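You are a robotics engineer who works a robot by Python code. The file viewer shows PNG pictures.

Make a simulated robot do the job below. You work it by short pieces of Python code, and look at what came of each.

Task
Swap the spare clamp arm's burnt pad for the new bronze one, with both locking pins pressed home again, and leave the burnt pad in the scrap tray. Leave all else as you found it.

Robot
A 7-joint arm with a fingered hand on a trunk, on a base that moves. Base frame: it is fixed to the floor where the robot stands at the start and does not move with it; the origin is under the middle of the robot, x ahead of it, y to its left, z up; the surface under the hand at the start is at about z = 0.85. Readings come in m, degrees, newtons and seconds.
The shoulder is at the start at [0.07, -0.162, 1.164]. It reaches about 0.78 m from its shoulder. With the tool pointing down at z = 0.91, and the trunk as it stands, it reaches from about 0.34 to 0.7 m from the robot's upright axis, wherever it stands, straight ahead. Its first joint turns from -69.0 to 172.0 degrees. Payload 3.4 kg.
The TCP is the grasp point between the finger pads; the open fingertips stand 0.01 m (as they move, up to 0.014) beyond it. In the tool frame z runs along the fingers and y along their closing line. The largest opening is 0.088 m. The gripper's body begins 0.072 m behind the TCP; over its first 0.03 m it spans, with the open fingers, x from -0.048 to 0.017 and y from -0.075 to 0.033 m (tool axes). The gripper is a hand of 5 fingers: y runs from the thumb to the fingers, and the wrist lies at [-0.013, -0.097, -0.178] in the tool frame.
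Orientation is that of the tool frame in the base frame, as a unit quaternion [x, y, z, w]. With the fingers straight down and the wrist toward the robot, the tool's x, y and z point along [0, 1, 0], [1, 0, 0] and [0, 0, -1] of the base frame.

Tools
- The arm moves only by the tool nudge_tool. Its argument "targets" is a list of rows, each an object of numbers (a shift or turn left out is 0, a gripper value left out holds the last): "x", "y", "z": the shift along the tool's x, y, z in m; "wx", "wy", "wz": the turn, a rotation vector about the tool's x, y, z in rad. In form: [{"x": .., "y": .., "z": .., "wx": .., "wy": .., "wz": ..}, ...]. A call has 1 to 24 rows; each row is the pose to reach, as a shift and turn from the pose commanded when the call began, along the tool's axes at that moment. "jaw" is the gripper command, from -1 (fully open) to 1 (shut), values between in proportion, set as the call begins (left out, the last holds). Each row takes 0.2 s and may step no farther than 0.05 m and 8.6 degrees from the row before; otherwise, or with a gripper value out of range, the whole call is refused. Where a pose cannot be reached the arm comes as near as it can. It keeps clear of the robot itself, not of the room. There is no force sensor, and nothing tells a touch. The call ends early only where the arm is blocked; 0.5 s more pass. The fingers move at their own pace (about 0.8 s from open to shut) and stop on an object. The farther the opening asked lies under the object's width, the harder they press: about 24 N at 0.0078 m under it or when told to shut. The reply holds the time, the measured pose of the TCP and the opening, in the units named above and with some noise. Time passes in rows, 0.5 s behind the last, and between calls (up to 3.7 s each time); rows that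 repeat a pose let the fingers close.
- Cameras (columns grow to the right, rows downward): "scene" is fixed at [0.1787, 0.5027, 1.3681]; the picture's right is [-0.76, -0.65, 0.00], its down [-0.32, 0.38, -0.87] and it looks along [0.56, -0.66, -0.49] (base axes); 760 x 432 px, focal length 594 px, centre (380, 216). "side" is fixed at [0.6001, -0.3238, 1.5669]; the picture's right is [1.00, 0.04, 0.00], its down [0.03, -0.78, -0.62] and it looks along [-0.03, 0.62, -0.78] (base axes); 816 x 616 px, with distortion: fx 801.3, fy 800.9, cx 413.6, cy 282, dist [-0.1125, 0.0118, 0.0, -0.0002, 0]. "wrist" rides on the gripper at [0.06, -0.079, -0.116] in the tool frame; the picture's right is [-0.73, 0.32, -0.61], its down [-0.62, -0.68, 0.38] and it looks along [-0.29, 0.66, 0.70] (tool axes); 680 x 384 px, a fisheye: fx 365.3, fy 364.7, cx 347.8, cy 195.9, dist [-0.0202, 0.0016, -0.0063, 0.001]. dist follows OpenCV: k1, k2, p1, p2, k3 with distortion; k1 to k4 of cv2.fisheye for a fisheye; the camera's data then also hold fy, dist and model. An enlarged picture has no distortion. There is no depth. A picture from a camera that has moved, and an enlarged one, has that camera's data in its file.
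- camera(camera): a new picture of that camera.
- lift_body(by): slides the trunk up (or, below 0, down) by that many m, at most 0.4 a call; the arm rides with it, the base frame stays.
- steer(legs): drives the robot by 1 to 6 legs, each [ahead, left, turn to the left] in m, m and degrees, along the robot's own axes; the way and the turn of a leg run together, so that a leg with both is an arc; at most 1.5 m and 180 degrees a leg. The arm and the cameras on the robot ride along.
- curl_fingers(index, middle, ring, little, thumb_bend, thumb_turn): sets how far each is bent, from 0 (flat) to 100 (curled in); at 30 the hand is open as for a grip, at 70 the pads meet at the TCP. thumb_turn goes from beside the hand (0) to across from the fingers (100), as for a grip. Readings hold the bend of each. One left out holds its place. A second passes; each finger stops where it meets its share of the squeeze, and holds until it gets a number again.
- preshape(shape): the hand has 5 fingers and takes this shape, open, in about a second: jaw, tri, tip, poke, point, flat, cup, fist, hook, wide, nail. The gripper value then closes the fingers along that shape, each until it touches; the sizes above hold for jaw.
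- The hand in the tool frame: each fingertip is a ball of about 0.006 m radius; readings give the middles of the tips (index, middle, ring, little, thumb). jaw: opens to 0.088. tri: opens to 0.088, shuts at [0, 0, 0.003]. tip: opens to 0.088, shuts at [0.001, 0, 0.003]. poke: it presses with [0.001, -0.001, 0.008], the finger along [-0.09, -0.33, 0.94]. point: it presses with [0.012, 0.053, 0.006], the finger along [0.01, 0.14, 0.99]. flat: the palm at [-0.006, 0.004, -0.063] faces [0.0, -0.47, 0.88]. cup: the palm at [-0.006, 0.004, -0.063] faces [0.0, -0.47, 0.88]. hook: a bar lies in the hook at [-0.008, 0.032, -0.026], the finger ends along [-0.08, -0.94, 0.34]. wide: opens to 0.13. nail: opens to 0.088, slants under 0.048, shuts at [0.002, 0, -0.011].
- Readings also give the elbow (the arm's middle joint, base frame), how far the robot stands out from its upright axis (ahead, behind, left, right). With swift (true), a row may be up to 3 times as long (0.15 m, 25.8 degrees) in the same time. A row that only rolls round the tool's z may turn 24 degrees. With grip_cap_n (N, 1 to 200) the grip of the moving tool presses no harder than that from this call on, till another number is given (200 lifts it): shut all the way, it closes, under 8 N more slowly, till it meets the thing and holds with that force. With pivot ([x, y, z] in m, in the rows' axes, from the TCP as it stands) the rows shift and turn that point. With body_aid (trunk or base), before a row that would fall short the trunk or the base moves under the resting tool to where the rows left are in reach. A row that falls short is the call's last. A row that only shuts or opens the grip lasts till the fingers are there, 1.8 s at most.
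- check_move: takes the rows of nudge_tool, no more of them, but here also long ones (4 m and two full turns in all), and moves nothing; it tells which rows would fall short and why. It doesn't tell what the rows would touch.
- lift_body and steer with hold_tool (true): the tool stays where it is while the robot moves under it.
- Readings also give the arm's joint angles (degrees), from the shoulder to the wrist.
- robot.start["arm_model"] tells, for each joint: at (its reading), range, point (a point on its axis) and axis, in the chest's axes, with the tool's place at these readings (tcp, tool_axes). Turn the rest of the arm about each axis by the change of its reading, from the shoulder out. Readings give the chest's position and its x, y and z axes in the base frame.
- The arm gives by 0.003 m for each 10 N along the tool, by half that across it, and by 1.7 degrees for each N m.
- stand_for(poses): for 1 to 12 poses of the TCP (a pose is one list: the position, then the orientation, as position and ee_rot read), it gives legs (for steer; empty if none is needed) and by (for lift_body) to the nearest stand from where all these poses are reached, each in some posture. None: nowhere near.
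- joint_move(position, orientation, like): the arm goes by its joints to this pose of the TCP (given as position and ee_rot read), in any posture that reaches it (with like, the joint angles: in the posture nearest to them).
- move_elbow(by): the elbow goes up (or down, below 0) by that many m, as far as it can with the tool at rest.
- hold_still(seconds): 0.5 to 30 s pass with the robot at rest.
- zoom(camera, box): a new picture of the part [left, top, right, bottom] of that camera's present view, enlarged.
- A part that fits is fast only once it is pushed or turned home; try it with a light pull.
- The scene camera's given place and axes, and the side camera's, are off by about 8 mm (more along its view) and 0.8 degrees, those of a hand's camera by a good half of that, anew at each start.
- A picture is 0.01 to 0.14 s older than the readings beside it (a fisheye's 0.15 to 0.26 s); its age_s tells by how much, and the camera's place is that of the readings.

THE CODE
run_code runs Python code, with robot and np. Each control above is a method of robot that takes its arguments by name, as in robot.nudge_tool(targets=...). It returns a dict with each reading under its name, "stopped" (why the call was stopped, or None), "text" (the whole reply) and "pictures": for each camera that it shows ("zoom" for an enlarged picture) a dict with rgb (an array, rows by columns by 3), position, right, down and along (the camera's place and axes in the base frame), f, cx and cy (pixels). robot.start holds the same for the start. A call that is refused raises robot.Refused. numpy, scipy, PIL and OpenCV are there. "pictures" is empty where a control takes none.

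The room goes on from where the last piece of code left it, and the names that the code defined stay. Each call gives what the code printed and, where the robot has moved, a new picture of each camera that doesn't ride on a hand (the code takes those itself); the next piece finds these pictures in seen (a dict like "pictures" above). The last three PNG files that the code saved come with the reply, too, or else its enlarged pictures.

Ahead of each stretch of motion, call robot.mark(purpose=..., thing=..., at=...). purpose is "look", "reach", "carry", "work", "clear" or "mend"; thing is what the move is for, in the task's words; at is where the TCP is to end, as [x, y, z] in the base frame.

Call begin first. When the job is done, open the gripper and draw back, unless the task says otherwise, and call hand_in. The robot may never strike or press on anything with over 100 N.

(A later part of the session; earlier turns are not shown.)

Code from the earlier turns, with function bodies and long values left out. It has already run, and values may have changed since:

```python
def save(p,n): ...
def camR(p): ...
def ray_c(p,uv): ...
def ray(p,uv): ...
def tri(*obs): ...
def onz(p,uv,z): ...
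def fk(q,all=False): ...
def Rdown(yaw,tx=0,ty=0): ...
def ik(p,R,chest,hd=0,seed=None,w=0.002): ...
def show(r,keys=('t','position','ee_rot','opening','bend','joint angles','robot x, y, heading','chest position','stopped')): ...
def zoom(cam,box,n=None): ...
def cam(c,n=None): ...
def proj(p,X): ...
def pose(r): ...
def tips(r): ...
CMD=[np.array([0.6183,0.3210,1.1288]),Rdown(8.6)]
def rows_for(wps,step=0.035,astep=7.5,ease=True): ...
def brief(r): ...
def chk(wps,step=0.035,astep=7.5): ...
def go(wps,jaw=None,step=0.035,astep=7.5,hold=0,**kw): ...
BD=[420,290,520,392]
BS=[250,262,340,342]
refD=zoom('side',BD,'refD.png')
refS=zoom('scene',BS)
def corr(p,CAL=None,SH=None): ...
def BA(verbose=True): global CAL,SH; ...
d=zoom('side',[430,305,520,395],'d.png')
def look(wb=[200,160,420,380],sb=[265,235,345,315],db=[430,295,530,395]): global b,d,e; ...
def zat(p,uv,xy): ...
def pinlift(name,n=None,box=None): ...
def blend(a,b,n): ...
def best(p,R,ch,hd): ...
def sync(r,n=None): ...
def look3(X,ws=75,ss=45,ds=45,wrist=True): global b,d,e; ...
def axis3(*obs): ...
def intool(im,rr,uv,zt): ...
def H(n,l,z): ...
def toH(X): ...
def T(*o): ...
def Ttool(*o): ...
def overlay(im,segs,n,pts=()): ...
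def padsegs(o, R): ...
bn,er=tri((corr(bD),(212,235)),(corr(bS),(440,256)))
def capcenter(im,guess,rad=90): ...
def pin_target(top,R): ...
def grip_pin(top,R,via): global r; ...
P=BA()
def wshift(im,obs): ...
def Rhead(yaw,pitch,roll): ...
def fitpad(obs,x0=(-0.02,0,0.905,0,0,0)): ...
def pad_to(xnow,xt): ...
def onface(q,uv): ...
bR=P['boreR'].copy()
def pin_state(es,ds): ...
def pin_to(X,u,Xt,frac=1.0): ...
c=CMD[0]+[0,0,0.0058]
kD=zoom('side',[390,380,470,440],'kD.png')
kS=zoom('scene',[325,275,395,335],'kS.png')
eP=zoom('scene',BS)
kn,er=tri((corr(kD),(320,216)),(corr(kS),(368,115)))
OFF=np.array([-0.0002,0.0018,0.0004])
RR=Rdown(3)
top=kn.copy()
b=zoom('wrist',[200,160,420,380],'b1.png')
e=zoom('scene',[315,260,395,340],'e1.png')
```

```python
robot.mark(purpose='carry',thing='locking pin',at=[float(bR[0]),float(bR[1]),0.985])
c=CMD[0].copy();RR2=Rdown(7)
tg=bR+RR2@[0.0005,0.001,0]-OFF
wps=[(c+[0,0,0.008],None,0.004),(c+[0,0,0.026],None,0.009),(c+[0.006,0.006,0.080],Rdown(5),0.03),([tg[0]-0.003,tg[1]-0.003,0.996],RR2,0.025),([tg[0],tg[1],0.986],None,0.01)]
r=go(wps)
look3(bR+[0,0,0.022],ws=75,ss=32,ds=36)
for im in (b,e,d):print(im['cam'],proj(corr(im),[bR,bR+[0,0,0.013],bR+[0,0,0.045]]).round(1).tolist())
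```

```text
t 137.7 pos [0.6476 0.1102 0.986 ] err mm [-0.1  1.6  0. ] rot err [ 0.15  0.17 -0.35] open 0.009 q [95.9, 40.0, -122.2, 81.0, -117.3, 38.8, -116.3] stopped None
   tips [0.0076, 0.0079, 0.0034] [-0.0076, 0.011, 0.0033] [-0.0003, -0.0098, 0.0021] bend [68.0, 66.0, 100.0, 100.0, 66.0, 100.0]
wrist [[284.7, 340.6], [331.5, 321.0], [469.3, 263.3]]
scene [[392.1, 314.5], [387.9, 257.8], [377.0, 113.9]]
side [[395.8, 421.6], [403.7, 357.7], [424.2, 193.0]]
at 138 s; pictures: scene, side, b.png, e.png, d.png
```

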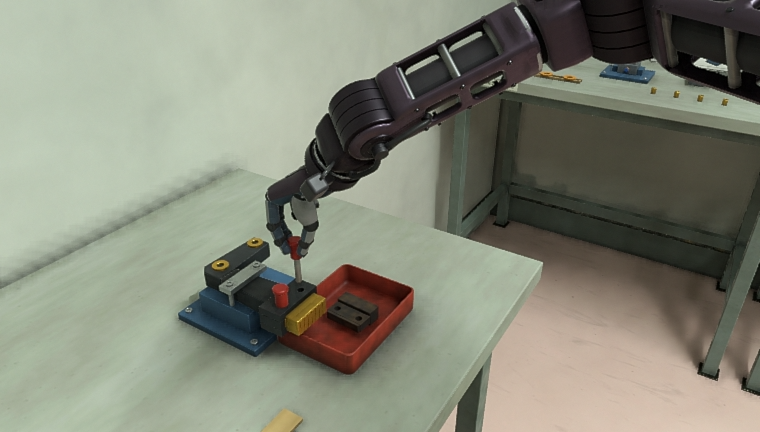

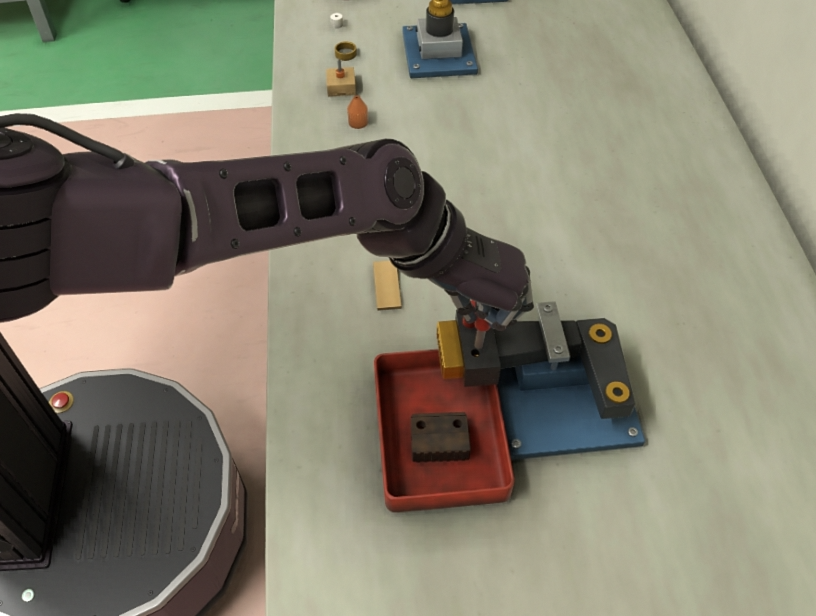

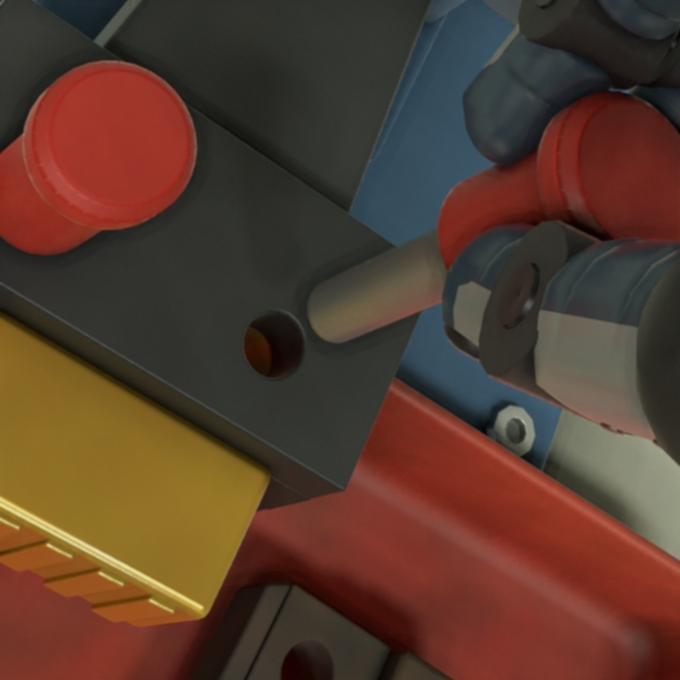

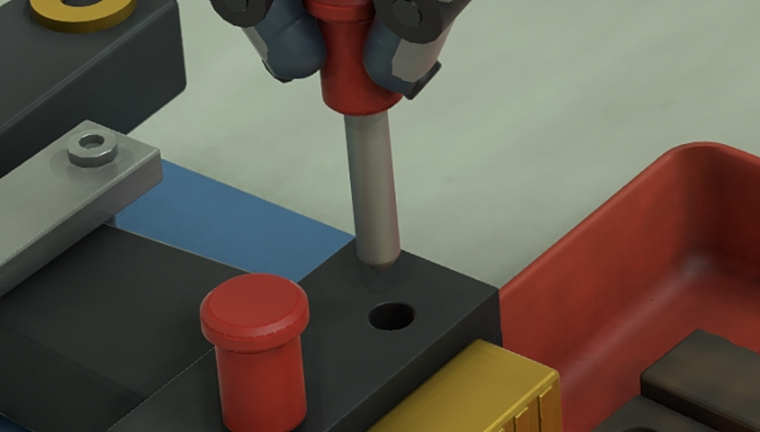

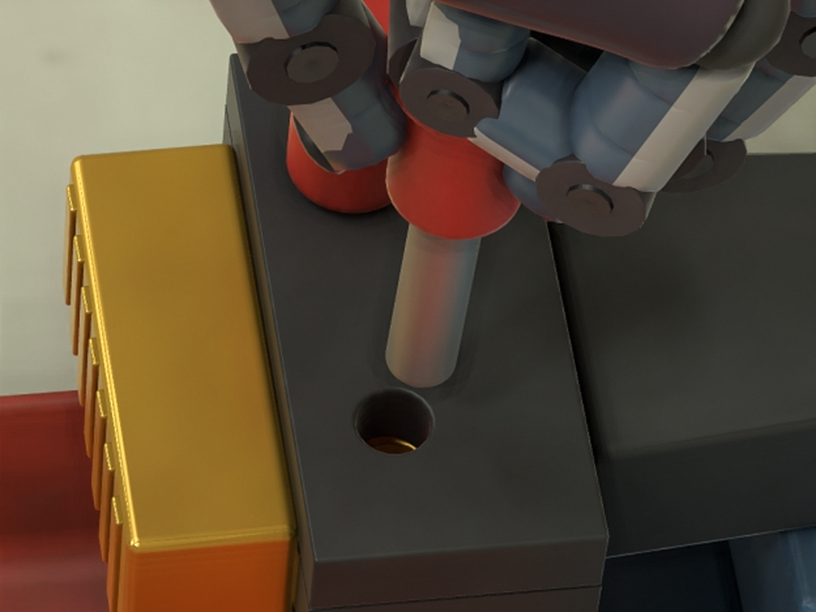

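```python
X,u=pin_state([(366,115),(378.5,248)],[(443,238),(421.5,357)])
Hh,_=tri((corr(e),(391.5,315.5)),(corr(d),(395.5,421.5)));print(Hh)
pt,Rt=pin_to(X,u,Hh+[0,0,0.0055],0.9)
r=go([(pt,Rt,0.006)])
look3(bR+[0,0,0.018],ws=60,ss=26,ds=30)
for im in (b,e,d):print(im['cam'],proj(corr(im),[Hh,Hh+[0,0,0.0055],Hh+[0,0,0.035]]).round(1).tolist())
```

```text
cyl end [0.6488 0.1096 0.9366] [0.0003 0.0003] axis at that z [0.6487 0.1101 0.9366] lean deg [ 1.6 -0.3]
[0.6466 0.11   0.9225]
t 138.6 pos [0.6445 0.1106 0.9794] err mm [0.2 1.4 2. ] rot err [ 0.06 -0.    0.13] open 0.0094 q [94.7, 40.8, -122.1, 83.2, -123.6, 38.7, -111.6] stopped None
   tips [0.0075, 0.009, 0.0024] [-0.0076, 0.011, 0.0033] [0.0011, -0.0087, 0.0024] bend [68.0, 66.0, 100.0, 100.0, 66.0, 100.0]
wrist [[263.5, 358.0], [291.0, 345.4], [460.1, 267.8]]
scene [[394.2, 321.8], [392.0, 292.4], [379.8, 131.1]]
side [[403.6, 414.3], [407.6, 382.2], [429.9, 203.3]]
at 139 s; pictures: scene, side, b.png, e.png, d.png
```

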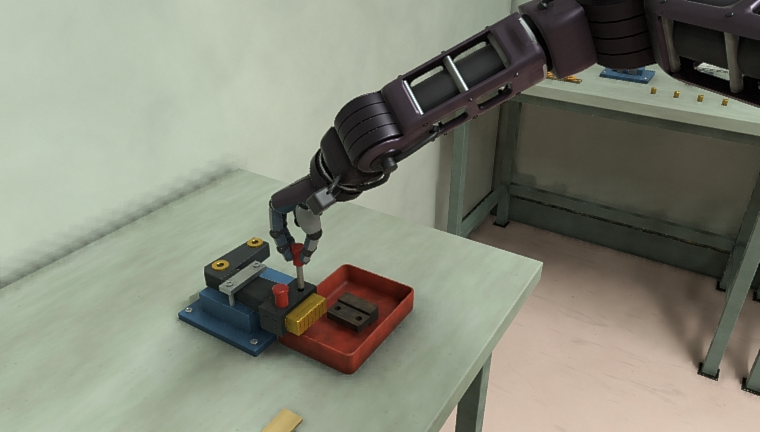

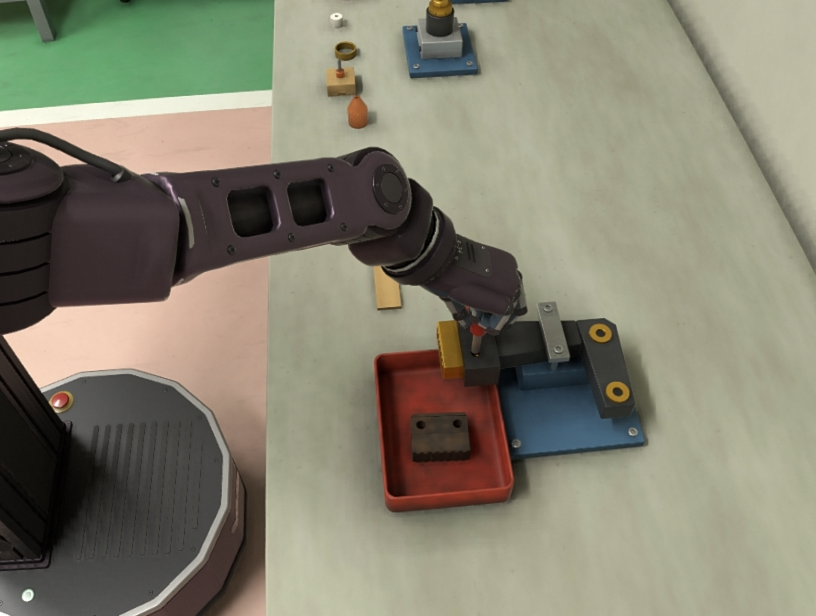

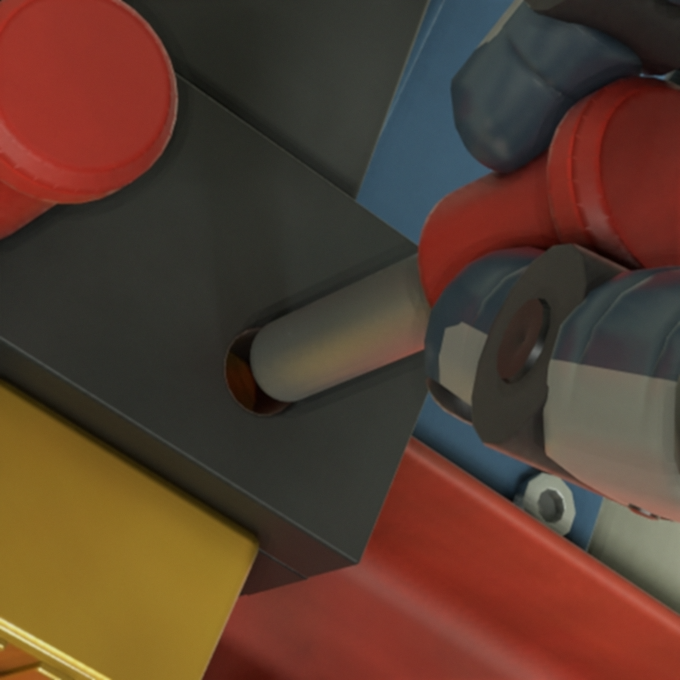

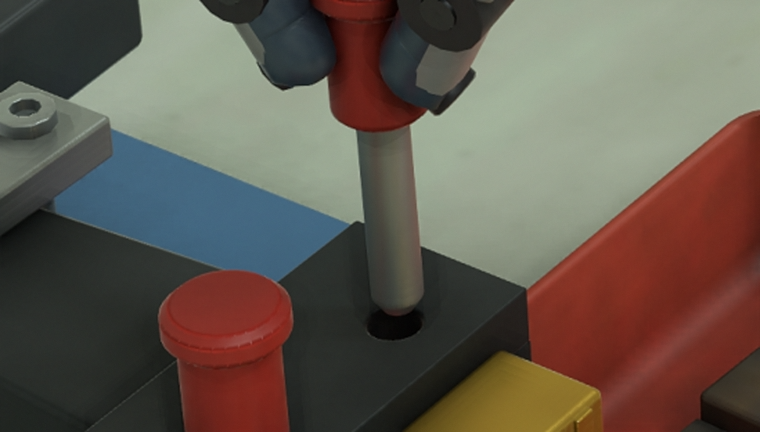

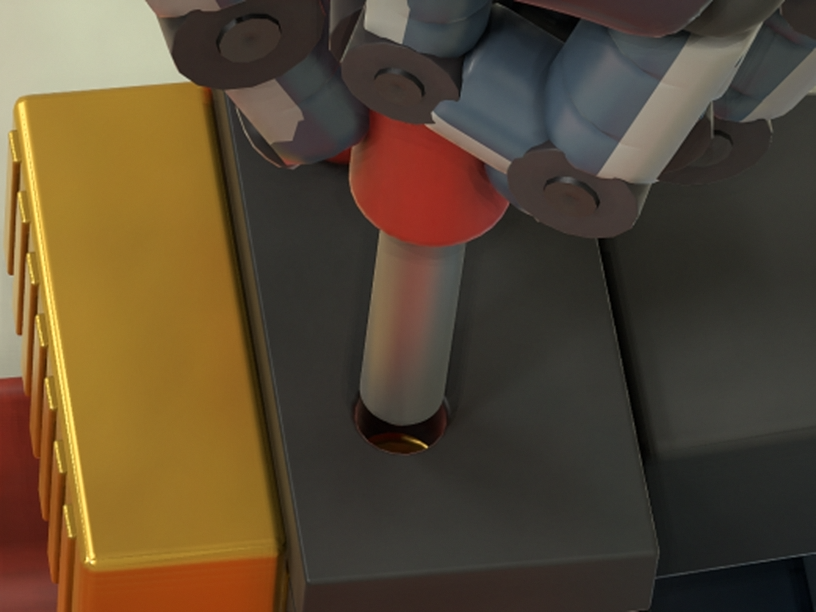

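```python
robot.mark(purpose='work',thing='locking pin',at=[float(bR[0]),float(bR[1]),0.937])
c1=CMD[0]+[0.0005,0.0005,0]
r=go([(c1+[0,0,-0.001],),(c1+[0,0,-0.007],None,0.003),(c1+[0,0,-0.025],None,0.0045),(c1+[0,0,-0.040],None,0.004)])
look3(bR+[0,0,0.015],ws=70,ss=30,ds=36)
print(proj(corr(e),[P['pinR'],P['pinR']+[0,0,0.005]]))
```

```text
t 141.4 pos [0.6437 0.1116 0.9422] err mm [-1.1  1.9  4.8] rot err [ 0.16 -0.24  0.22] open 0.0094 q [89.2, 38.9, -121.4, 79.0, -128.1, 35.7, -108.7] stopped None
   tips [0.007, 0.0079, 0.0032] [-0.0085, 0.0098, 0.0029] [0.0004, -0.0099, 0.0022] bend [69.0, 67.0, 100.0, 100.0, 66.0, 100.0]
[[377.6501 173.5344]
 [375.8388 149.5705]]
at 141 s; pictures: scene, side, b.png, e.png, d.png
```

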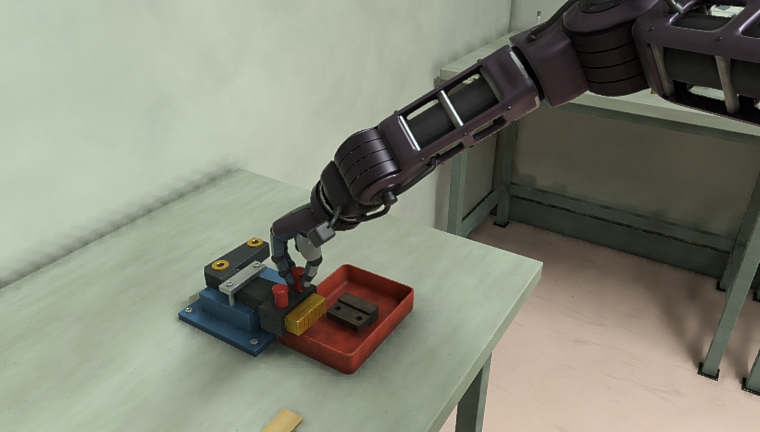

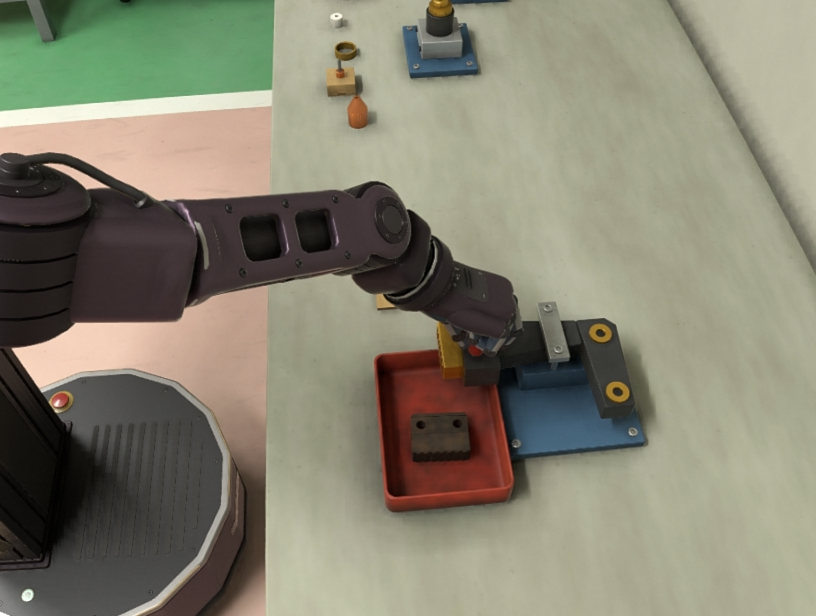

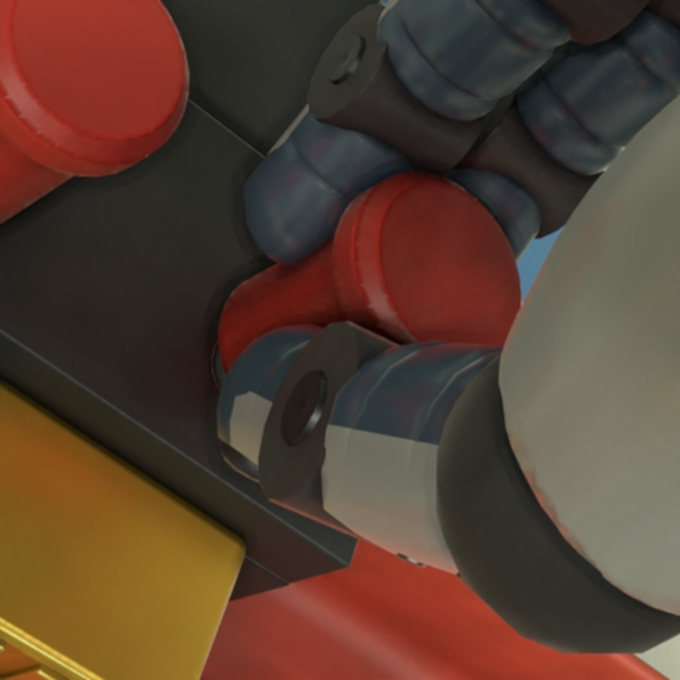

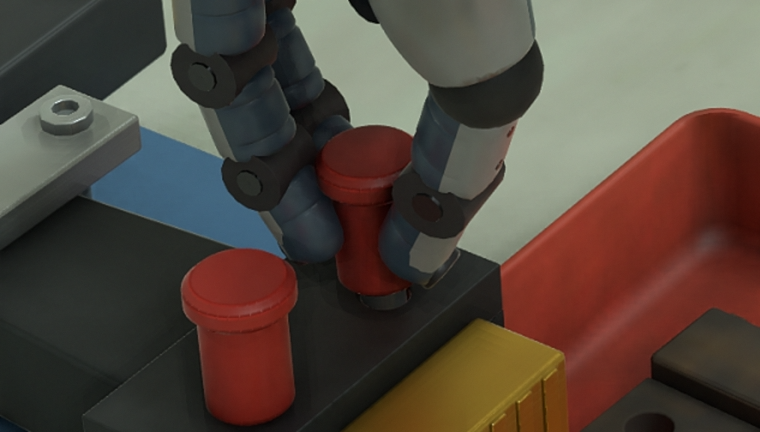

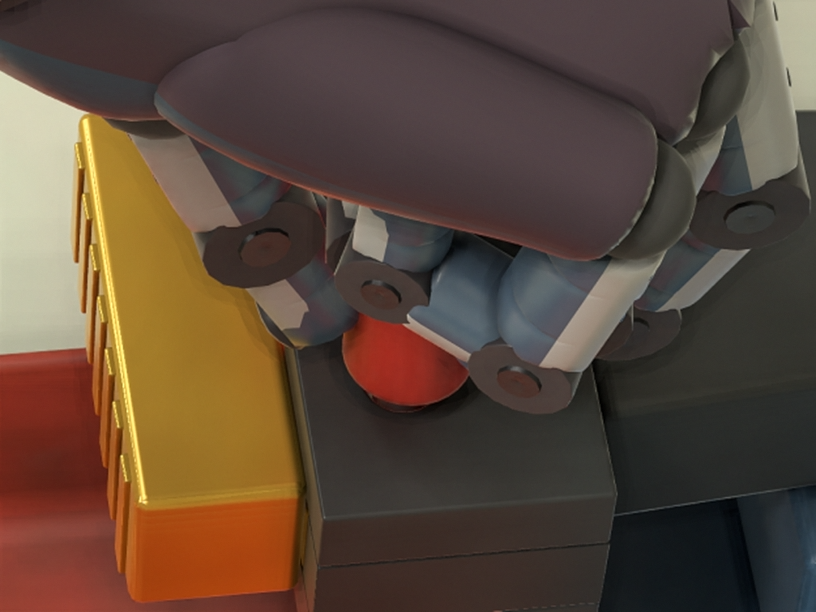

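```python
r=go([(CMD[0]+[-0.0005,-0.0005,-0.0075],None,0.0025)])
eP=zoom('scene',BS,'e.png');eP['cam']='scene'
blend(refS,eP,'bl.png')
```

```text
t 142.6 pos [0.6452 0.1133 0.9382] err mm [0.9 4.1 8.3] rot err [ 0.09 -0.49  0.22] open 0.0095 q [88.4, 38.8, -121.2, 78.3, -129.0, 35.2, -108.2] stopped None
   tips [0.007, 0.0079, 0.0032] [-0.0082, 0.0103, 0.0012] [0.0004, -0.0099, 0.0022] bend [69.0, 67.0, 100.0, 100.0, 66.0, 100.0]
at 143 s; pictures: scene, side, e.png, bl.png
```

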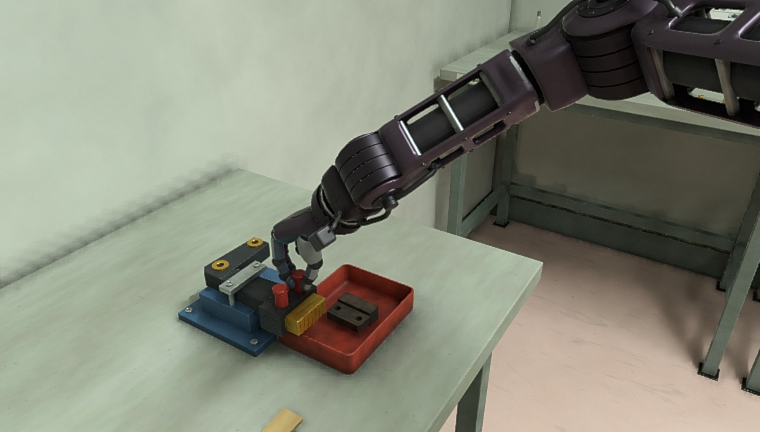

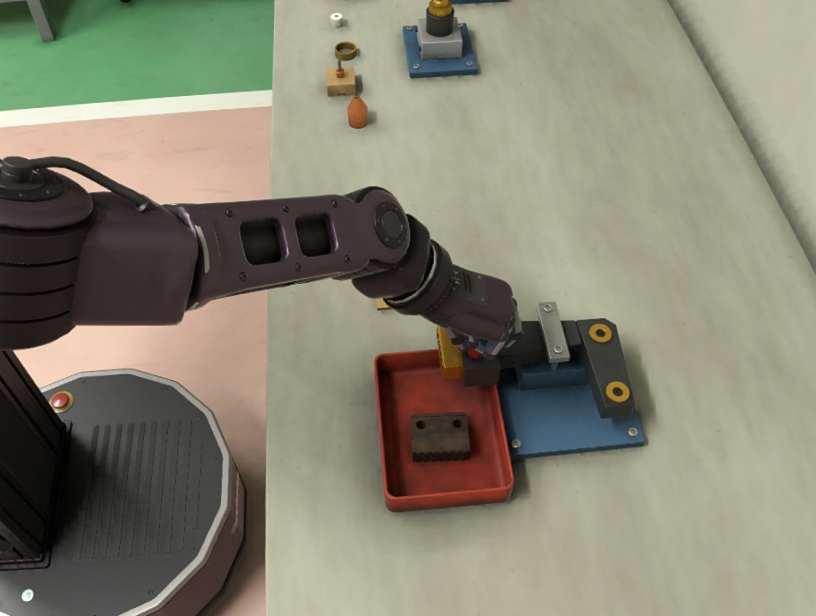

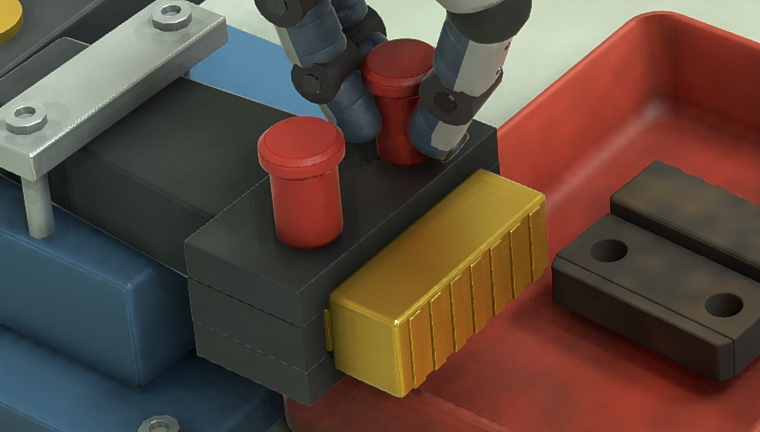

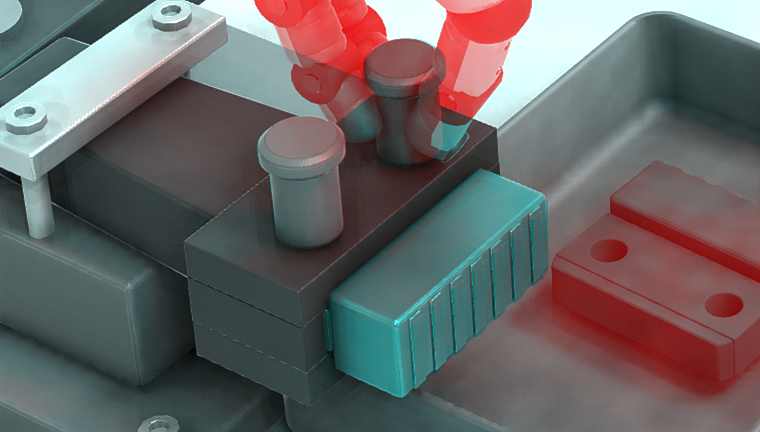

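```python
robot.mark(purpose='clear',thing='locking pin',at=[0.54,0.20,1.08])
c=CMD[0]+[0,0,0.0065]
r=go([(c,None,0.01),(c,),(c,),(c+[0,0,0.040],None,0.02)],jaw=0.3)
wps=[(c+[-0.02,0.015,0.085],Rdown(8),0.03),([0.54,0.20,1.08],None,0.035)]
r=go(wps,jaw=-1.0,grip_cap_n=200)
fS=zoom('scene',BS);fD=zoom('side',BD,'fD.png')
blend(refS,fS,'bl.png');blend(refD,fD,'bl2.png')
```

```text
t 144.1 pos [0.6454 0.1115 0.9771] err mm [1.1 2.3 0.7] rot err [-0.01 -0.09  0.13] open 0.0328 q [93.0, 40.3, -121.5, 82.0, -124.9, 38.2, -111.0] stopped None
   tips [0.007, 0.0216, 0.0021] [-0.0074, 0.0216, 0.0028] [-0.0003, -0.0221, 0.0024] bend [56.0, 56.0, 96.0, 97.0, 55.0, 100.0]
t 145.9 pos [0.5401 0.2011 1.0812] err mm [0.1 1.1 1.2] rot err [ 0.01 -0.16 -0.13] open 0.0823 q [107.6, 39.2, -117.1, 112.7, -123.0, 62.5, -93.7] stopped None
   tips [0.006, 0.0464, 0.0028] [-0.0064, 0.05, 0.0027] [-0.0007, -0.05, 0.0013] bend [32.0, 30.0, 95.0, 96.0, 34.0, 99.0]
at 146 s; pictures: scene, side, fD.png, bl.png, bl2.png
```

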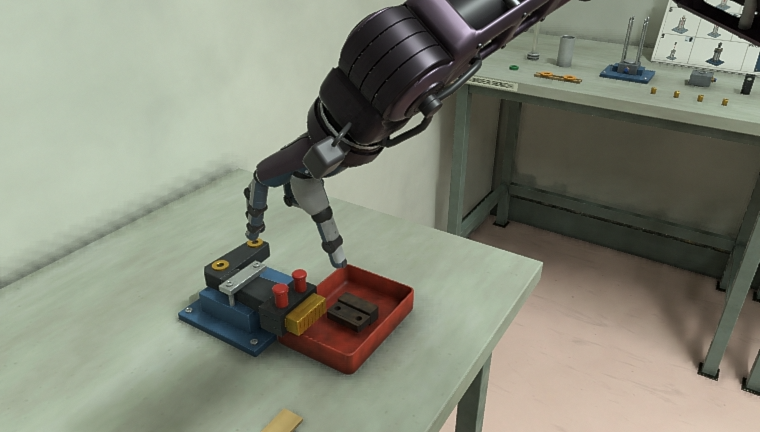

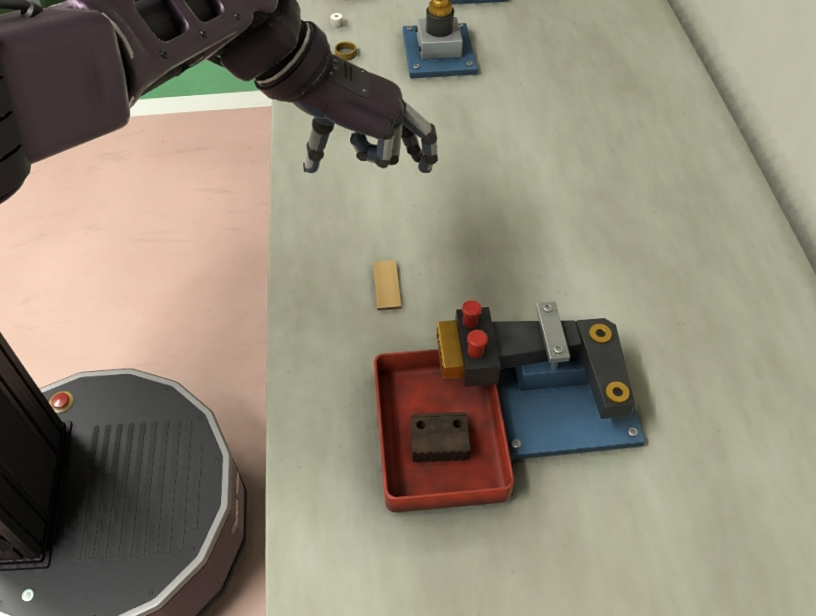

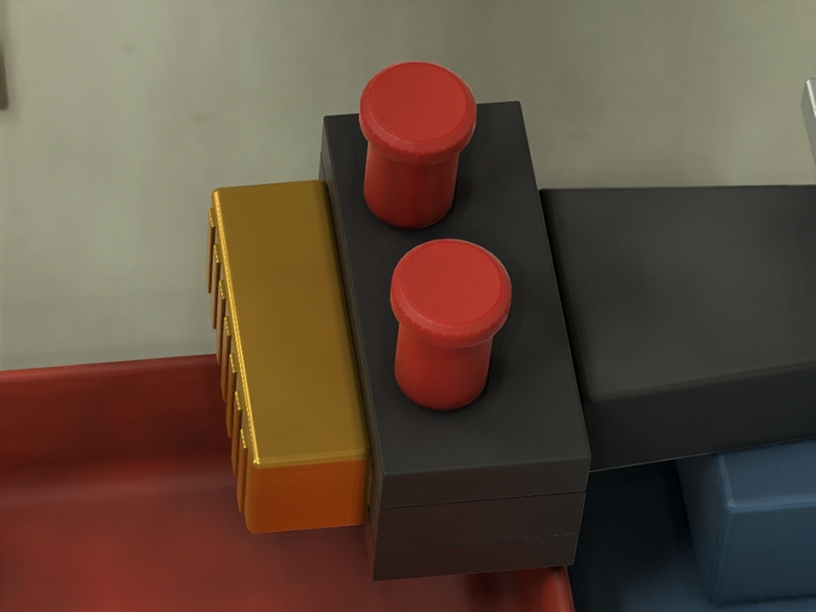

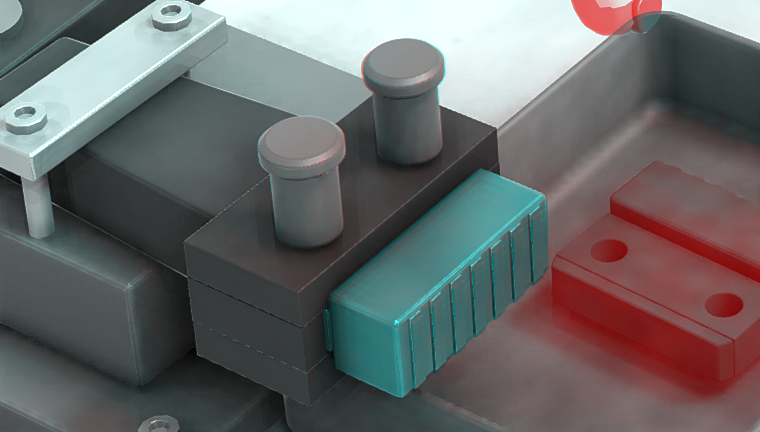

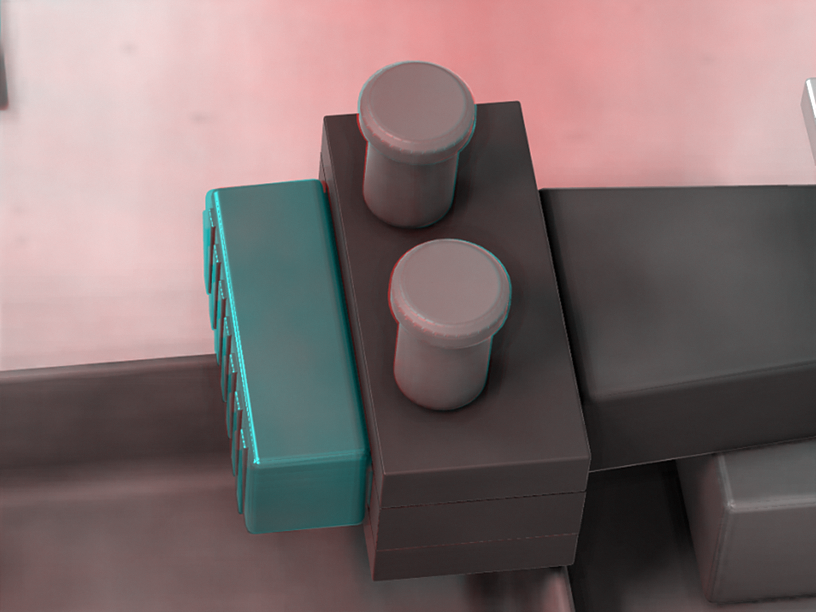

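Request:
hand_in()

```text
Handed in.
```

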